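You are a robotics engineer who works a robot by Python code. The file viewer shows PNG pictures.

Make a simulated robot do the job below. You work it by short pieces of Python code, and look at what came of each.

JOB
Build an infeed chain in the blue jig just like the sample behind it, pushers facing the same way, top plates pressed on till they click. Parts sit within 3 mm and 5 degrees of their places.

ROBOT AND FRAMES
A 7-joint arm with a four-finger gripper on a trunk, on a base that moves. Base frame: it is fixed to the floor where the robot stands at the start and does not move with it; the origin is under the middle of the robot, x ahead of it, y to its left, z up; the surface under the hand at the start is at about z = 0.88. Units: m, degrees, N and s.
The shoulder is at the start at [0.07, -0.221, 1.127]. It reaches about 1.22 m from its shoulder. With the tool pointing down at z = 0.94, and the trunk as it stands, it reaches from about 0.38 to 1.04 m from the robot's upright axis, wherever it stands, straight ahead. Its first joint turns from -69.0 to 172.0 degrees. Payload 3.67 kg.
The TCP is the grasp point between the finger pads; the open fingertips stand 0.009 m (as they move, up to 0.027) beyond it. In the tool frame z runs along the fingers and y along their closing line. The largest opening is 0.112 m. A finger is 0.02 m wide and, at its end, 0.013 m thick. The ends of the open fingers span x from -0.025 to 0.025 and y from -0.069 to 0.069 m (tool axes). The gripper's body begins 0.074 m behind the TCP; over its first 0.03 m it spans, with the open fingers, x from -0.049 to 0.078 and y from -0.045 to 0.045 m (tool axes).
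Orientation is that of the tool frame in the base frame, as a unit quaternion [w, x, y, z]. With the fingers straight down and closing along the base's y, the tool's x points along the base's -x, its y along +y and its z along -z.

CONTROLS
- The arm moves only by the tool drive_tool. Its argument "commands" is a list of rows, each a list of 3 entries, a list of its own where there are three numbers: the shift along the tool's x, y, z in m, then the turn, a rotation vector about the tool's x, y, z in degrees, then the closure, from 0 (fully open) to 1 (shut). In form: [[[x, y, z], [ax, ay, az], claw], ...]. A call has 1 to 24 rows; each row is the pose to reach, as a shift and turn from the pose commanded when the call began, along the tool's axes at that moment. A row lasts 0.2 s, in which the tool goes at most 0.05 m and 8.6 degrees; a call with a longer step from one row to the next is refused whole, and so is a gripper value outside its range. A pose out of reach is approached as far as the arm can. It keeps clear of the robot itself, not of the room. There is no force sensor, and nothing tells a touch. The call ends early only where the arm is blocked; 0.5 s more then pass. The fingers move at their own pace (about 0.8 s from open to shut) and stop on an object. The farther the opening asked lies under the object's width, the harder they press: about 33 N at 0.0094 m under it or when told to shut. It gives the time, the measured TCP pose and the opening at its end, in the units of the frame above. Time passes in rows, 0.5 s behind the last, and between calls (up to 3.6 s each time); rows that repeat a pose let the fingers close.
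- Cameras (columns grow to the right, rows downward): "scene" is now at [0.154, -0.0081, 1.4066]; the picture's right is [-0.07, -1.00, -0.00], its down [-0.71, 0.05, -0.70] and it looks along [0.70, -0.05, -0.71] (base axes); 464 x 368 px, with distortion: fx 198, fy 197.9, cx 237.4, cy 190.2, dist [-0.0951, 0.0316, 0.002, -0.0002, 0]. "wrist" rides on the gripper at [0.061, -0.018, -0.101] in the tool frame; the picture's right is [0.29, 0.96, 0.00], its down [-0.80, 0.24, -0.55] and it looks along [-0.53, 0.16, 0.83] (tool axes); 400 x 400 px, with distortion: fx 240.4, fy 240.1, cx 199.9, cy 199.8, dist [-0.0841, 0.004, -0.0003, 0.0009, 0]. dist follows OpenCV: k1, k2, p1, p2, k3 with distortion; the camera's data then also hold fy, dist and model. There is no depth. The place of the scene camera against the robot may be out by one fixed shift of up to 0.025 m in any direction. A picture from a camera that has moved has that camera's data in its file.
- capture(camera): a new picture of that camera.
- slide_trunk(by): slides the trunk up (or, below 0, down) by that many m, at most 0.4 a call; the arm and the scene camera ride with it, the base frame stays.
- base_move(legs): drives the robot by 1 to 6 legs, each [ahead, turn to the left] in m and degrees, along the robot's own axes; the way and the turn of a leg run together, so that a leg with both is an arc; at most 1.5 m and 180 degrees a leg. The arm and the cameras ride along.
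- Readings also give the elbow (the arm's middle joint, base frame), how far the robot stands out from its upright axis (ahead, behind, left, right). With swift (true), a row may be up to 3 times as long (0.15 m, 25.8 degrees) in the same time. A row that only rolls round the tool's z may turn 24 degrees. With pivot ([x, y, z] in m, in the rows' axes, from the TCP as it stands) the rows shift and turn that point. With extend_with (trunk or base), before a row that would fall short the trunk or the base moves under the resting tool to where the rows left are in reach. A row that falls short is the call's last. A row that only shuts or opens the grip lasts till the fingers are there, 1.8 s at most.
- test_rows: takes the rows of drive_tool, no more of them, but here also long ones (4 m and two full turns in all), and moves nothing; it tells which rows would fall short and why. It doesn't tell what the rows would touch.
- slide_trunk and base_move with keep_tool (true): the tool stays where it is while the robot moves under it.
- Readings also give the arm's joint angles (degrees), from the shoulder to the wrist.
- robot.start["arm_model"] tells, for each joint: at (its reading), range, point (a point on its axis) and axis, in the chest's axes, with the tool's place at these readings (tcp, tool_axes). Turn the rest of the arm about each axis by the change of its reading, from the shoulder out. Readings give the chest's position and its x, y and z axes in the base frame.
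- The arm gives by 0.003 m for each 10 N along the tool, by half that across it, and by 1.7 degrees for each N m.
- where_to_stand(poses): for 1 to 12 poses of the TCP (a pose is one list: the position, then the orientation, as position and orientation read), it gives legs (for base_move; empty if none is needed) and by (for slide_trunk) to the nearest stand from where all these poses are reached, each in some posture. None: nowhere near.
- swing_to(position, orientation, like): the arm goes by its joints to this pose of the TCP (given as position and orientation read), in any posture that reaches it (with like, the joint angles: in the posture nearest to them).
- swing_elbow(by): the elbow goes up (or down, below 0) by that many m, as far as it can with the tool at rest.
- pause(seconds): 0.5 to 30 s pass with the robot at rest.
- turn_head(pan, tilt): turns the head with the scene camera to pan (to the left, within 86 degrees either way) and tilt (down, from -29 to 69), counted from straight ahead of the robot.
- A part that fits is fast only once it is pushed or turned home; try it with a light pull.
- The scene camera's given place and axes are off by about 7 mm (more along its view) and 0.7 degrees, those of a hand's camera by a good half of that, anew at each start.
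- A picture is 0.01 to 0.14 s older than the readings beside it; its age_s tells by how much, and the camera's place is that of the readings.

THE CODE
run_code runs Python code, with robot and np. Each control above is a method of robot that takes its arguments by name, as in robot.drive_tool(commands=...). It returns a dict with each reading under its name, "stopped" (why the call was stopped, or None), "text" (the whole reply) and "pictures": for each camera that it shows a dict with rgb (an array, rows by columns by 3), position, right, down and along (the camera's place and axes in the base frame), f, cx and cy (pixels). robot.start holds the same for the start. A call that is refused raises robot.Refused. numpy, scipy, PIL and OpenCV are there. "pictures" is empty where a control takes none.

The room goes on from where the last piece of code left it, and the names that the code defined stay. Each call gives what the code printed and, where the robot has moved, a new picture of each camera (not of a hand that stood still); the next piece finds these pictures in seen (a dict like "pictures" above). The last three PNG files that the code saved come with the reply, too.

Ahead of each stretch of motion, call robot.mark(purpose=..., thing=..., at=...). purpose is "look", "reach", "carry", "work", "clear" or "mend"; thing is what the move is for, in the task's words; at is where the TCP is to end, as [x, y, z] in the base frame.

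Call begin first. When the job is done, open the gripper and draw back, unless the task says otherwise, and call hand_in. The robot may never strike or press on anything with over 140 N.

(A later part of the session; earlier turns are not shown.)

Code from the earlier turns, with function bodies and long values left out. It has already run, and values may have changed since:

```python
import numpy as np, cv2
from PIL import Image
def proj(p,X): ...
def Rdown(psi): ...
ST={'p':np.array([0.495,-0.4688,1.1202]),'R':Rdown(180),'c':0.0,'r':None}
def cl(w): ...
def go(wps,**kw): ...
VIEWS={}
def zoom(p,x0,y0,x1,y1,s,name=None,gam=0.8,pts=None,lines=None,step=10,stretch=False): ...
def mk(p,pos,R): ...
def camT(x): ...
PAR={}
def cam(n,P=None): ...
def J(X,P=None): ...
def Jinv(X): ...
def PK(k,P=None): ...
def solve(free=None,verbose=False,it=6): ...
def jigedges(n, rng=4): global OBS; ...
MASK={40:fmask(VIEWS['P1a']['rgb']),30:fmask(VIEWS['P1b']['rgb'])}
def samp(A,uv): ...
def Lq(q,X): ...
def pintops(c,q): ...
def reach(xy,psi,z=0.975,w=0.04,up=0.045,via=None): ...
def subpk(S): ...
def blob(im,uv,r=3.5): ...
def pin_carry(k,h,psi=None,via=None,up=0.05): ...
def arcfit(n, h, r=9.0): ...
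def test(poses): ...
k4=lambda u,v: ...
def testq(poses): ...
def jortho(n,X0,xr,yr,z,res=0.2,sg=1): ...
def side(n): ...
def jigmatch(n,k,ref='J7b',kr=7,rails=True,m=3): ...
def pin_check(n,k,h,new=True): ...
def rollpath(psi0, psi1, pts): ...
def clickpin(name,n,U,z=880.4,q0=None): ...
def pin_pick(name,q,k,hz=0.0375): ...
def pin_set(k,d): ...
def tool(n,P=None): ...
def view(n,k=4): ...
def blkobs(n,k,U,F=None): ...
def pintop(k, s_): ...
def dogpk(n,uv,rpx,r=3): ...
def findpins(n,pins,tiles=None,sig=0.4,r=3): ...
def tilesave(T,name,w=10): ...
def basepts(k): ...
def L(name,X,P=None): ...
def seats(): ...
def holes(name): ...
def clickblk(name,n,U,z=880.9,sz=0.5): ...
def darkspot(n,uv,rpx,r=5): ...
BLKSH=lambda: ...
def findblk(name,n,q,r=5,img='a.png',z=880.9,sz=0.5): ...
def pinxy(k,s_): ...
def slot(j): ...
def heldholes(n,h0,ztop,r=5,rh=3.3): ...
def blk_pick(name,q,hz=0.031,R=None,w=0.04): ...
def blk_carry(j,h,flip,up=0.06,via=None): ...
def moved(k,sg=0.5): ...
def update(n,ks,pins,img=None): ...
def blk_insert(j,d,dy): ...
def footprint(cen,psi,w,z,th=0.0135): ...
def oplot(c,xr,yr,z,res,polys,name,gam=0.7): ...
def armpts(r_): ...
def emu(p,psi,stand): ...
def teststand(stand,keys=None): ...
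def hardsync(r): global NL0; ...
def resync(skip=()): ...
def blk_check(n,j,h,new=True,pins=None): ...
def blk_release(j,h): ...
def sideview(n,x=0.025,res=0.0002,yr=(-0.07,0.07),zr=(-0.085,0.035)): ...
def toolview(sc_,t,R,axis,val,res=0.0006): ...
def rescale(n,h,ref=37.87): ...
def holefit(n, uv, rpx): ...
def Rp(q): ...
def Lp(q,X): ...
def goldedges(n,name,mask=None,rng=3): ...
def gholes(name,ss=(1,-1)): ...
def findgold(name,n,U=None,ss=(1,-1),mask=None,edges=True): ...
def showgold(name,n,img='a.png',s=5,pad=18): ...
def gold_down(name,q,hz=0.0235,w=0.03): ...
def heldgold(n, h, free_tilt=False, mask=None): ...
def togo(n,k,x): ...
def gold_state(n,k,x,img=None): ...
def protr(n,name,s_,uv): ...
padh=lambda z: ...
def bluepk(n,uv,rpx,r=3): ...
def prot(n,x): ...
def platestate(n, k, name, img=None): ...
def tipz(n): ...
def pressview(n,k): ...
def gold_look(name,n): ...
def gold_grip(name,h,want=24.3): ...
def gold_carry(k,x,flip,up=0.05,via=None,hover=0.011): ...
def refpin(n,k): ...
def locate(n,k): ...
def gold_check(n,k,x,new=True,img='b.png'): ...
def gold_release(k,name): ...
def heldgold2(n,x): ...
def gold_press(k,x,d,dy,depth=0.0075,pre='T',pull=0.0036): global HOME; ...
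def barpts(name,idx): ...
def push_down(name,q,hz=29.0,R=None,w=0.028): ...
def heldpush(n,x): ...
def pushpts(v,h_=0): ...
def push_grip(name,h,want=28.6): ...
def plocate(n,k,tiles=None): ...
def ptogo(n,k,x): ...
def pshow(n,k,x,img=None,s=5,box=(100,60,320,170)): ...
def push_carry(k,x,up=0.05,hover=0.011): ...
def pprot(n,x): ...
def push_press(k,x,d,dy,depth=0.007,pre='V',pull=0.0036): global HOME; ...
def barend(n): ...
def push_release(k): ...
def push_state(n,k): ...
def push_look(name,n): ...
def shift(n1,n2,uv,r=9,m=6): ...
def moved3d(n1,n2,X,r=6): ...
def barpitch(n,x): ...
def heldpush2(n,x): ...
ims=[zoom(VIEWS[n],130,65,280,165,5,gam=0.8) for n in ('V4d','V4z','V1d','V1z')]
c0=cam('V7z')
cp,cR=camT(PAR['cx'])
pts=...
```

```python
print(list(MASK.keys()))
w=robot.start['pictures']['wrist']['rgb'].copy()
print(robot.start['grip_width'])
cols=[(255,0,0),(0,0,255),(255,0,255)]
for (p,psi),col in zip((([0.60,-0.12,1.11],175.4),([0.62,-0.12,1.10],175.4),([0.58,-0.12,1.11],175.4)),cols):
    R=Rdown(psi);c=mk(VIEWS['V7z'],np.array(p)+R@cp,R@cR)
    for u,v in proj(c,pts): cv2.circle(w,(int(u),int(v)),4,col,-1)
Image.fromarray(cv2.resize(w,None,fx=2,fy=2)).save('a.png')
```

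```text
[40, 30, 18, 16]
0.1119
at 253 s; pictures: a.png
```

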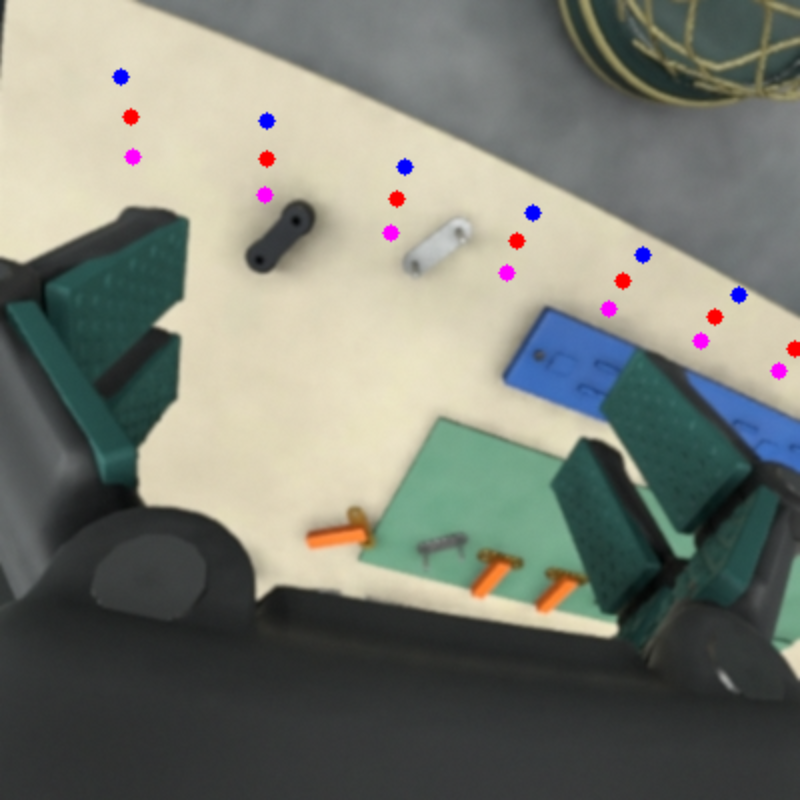

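```python
END=np.array([0.585,-0.11,1.115])
robot.mark(purpose="clear",thing="finished infeed chain",at=END.tolist())
go([(ST['p']+[0,0,0.06],ST['R'],cl(0.032)),(END,ST['R'],0)],blend=0.6)
view('F1')
c=cam('F1')
a=zoom(VIEWS['F1'],20,30,220,170,6,'a.png',gam=0.8)
b=zoom(VIEWS['F1'],200,90,400,230,6,'b.png',gam=0.8)
```

```text
t 255.3 cmd [ 0.585 -0.11   1.115] psi 175.4 err mm [-0.7 -0.5  1.5] deg [0.   0.11 0.01] w 0.1121 q [168.4, 26.6, 30.1, 133.6, -35.9, -55.3, 55.1] trunk 0.262
at 255 s; pictures: scene, wrist, a.png, b.png
```

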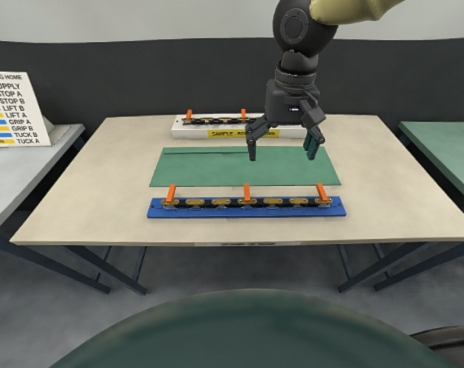

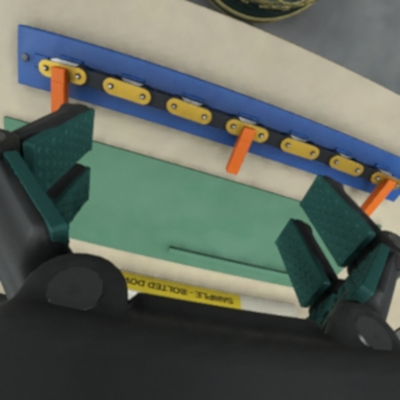

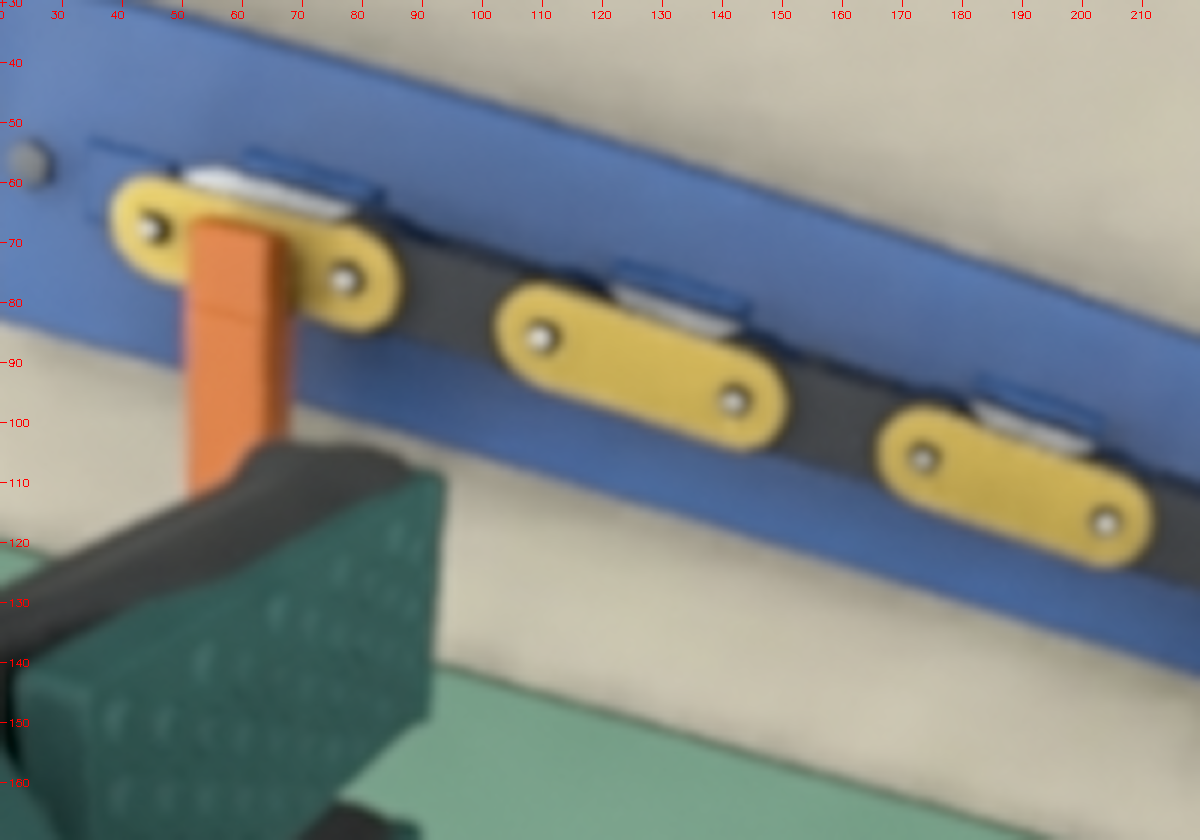

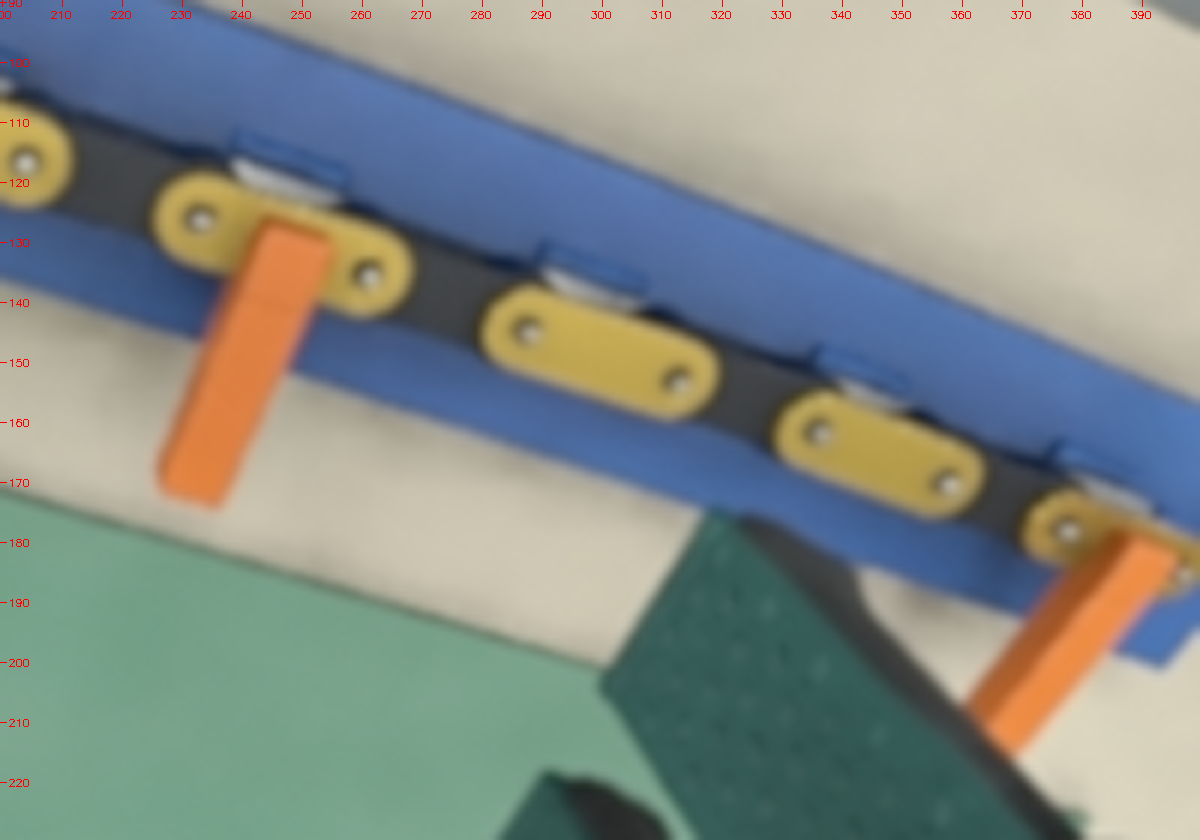

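```python
n='F1'
try:
    jigedges(n);solve(['v'+n])
except Exception as e: print('jigedges',e)
c=cam(n);print(PAR['v'+n].round(2))
out=[]
for k in range(1,8):
    xy=[]
    for s_ in (1,-1):
        X=J([PK(k)+s_*19.05,0,27.5]) if True else None
        uv=proj(c,X);u,v=bluepk(n,uv,3,4)
        # invert numerically on the plane z=27.5
        from scipy.optimize import least_squares
        r=least_squares(lambda q: proj(c,J([q[0],q[1],27.5]))-np.array(u).ravel()[:2],[PK(k)+s_*19.05,0])
        xy.append(r.x)
    xy=np.array(xy);m=xy.mean(0)-[PK(k),0];d=xy[0]-xy[1]
    print(k,'centre off mm',m.round(2),'pitch %.1f'%np.linalg.norm(d),'yaw %.1f'%np.degrees(np.arctan2(d[1],d[0])))
s=seen['scene']
A=zoom(s,135,100,355,225,5,gam=0.8);Image.fromarray(A).save('a.png')
B=zoom(VIEWS['F1'] if False else robot.start['pictures']['scene'],100,90,400,230,4,gam=0.8);Image.fromarray(B).save('b.png')
```

```text
[ 0.75 -0.08  0.09 -0.01 -0.08 -0.03]
1 centre off mm [11.43 -5.63] pitch 55.9 yaw -10.0
2 centre off mm [3.51 0.17] pitch 39.1 yaw -1.2
3 centre off mm [ 2.89 -0.28] pitch 39.5 yaw 0.7
4 centre off mm [ 1.4  -0.97] pitch 39.3 yaw 0.5
5 centre off mm [-0.01 -0.82] pitch 39.3 yaw -0.9
6 centre off mm [-0.37 -0.39] pitch 38.4 yaw -1.5
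7 centre off mm [-0.52 -0.63] pitch 38.8 yaw 1.6
at 255 s; pictures: a.png, b.png
```

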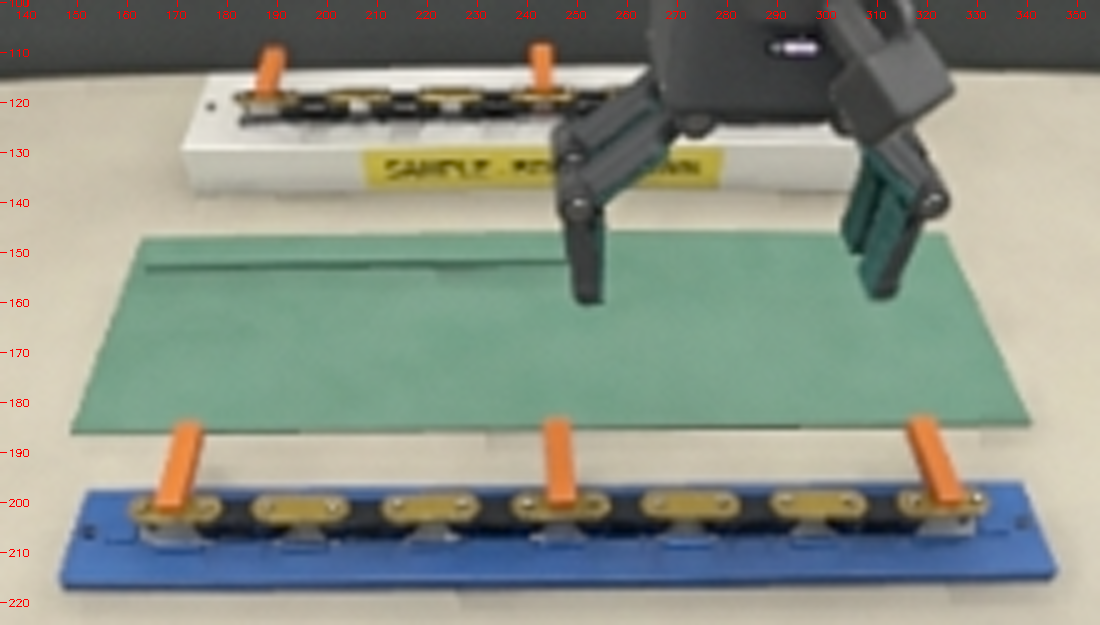

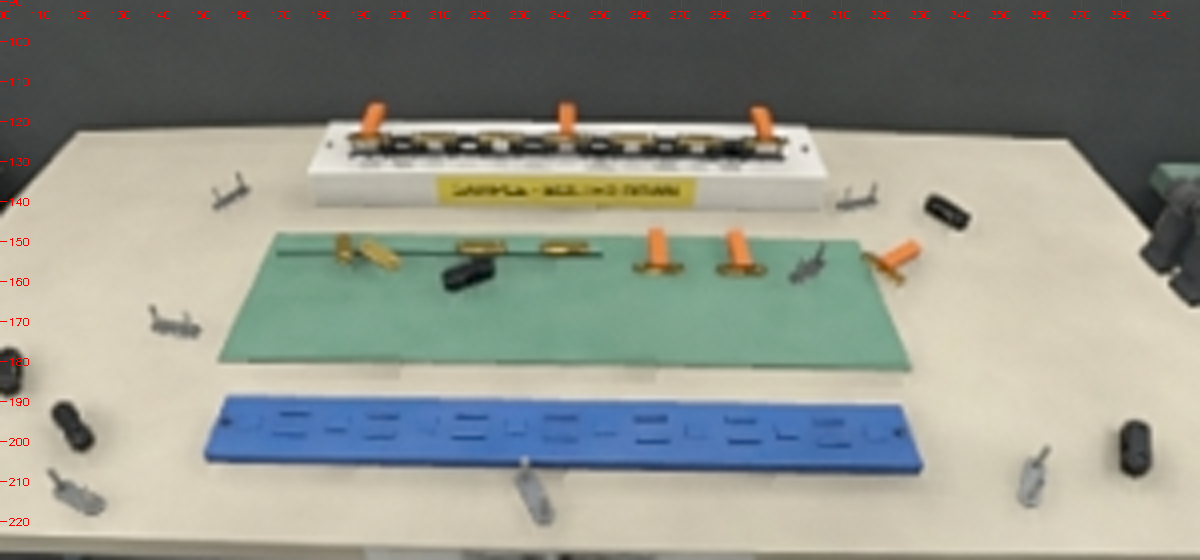

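```python
print(PAR['pin'],PAR['pitch'],PAR['jig'])
print({k:PAR[k].round(2) for k in PAR if not k.startswith(('v','W')) and len(k)<8 and not k[0].isupper()})
for k in range(1,8): print(k,(Jinv(PAR['L%d'%k][:3]/1000)-[PK(k),0,0]).round(2), Jinv(pintop(k,1)(PAR)).round(2))
```

```text
[ 3.28858549 25.48985148  9.          3.        ] [38.0984654] [600.16940814 -45.25513069 892.96530329  84.06601629]
{'cx': array([ 0.02, -2.09,  1.55, -0.48, -0.01, -0.15]), 'jig': array([600.17, -45.26, 892.97,  84.07]), 'pitch': array([38.1]), 'jd': array([299.21,  34.57,  12.06, 287.65,   2.9 ,   9.09,   7.53,   2.42,  13.43,  11.99,   4.29]), 'ext': array([ 9.  , 26.7 , 26.95,  0.45]), 'pin': array([ 3.29, 25.49,  9.  ,  3.  ]), 'st2': array([-1.13,  0.42, -0.03]), 'blk': array([17.73, 11.  ]), 'st3': array([-0.54, -0.05,  0.01]), 'gr': array([-0.26, -0.4 ]), 'bar': array([  7.51,   5.56, -57.54,   9.53])}
1 [ 0.74 -0.18 -0.76] [248.38  -0.15  28.78]
2 [ 0.48  0.21 -0.76] [171.92  -0.19  28.78]
3 [ 0.45  0.6  -0.76] [95.69  0.78 28.78]
4 [ 0.02  0.57 -0.76] [19.07  0.74 28.78]
5 [ 0.06 -0.1  -0.76] [-57.08  -0.3   28.78]
6 [-0.15  0.17 -0.76] [-133.5    -0.3    28.78]
7 [-0.01  0.21 -0.76] [-209.55    0.66   28.78]
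at 255 s; pictures: none, as the robot has not moved
```

```python
n='F1';c=cam(n);jd=PAR['jd']
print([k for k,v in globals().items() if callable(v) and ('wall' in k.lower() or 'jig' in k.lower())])
lines=[];ptsz=[]
for k in range(1,8):
    for sy in (1,):
        x0,x1=PK(k)-jd[8],PK(k)+jd[8]
        lines.append(proj(c,J([[x0,sy*jd[9],jd[10]],[x1,sy*jd[9],jd[10]],[x1,sy*(jd[9]+2.4),jd[10]],[x0,sy*(jd[9]+2.4),jd[10]],[x0,sy*jd[9],jd[10]]])))
    for s_ in (1,-1): ptsz.append(proj(c,J([PK(k)+s_*19.05,0,28.78])))
out=proj(c,J([[-jd[0],-jd[1],0],[jd[0],-jd[1],0]]))
for sx in (1,-1):
    lines.append(proj(c,J([[sx*jd[0],y,0] for y in np.linspace(-jd[1],jd[1],9)])))
    ptsz.append(proj(c,J([sx*jd[3],0,jd[4]])))
zoom(VIEWS[n],10,25,160,115,8,'a.png',gam=0.7,lines=lines,pts=ptsz)
zoom(VIEWS[n],270,120,400,210,9,'b.png',gam=0.7,lines=lines,pts=ptsz);
```

```text
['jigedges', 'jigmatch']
at 255 s; pictures: a.png, b.png
```

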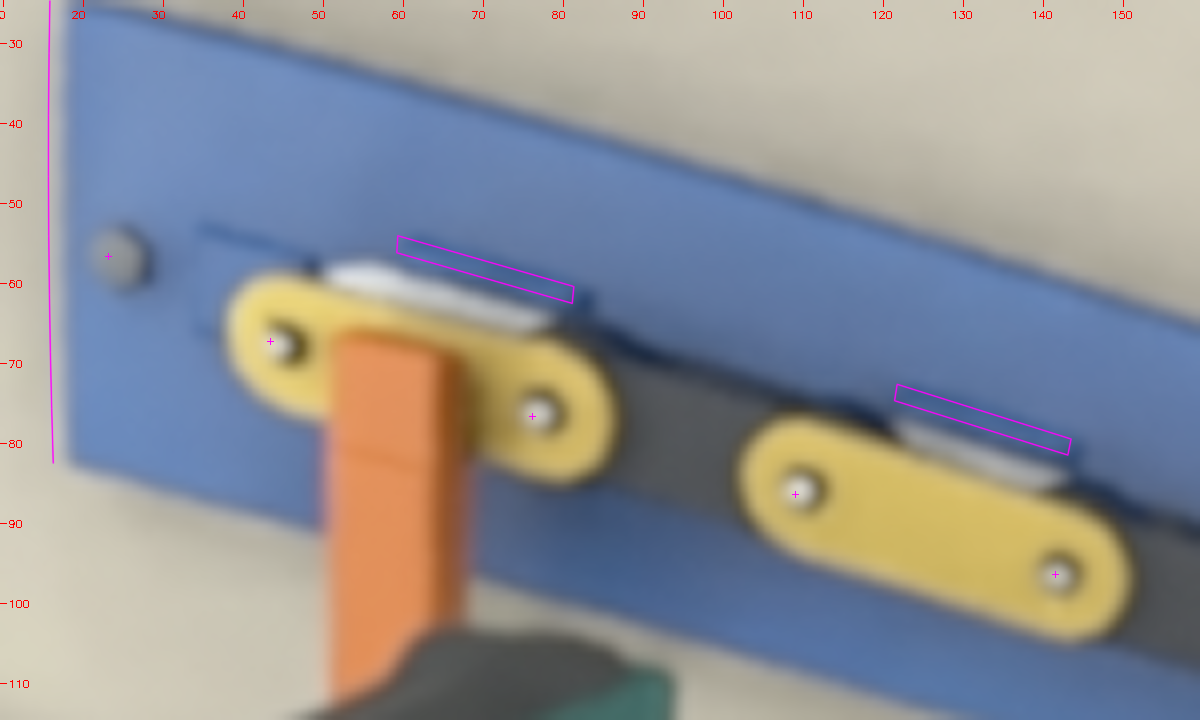

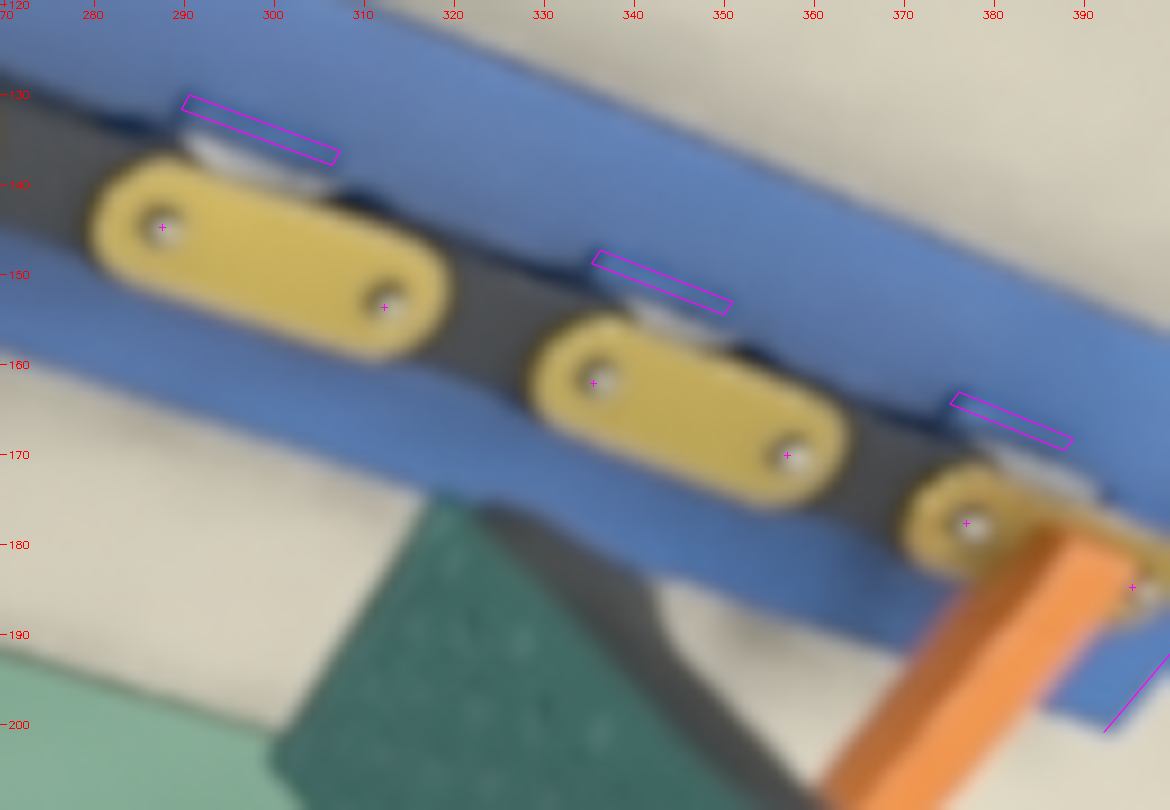

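```python
n='F1';c=cam(n)
from scipy.optimize import least_squares
inv=lambda u,z,x0: least_squares(lambda q: proj(c,J([q[0],q[1],z]))-np.array(u),[x0,0]).x
bolt=inv([24.3,56.8],jd[4],-jd[3]); sh=bolt[0]+jd[3]; print('bolt',bolt.round(2),'shift along jig %.2f'%sh)
for k in range(1,8):
    xy=[]
    for s_ in (1,-1):
        uv=proj(c,J([PK(k)+s_*19.05+sh,0,28.78]))
        if uv[0]>392: continue
        u,v=bluepk(n,uv,3,3); xy.append(inv(u,28.78,PK(k)+s_*19.05)-[PK(k)+s_*19.05+sh,0])
    xy=np.array(xy)
    print(k,'pin offsets mm',xy.round(1).tolist(), 'yaw %.1f'%np.degrees((xy[0,1]-xy[1,1])/38.1) if len(xy)==2 else '')
```

```text
bolt [-286.07    0.06] shift along jig 1.58
1 pin offsets mm [[0.1, -0.4]] 
2 pin offsets mm [[1.3, 0.1], [0.5, 0.9]] yaw -1.2
3 pin offsets mm [[1.2, 0.3], [-0.0, -0.2]] yaw 0.7
4 pin offsets mm [[-0.1, -0.5], [-1.1, -0.8]] yaw 0.5
5 pin offsets mm [[-1.1, -0.8], [-2.1, -0.2]] yaw -1.0
6 pin offsets mm [[-1.6, -0.6], [-1.7, 0.4]] yaw -1.5
7 pin offsets mm [[-1.2, 0.2], [-1.8, -0.9]] yaw 1.6
at 255 s; pictures: none, as the robot has not moved
```

Request:
hand_in()

```text
Handed in.
```

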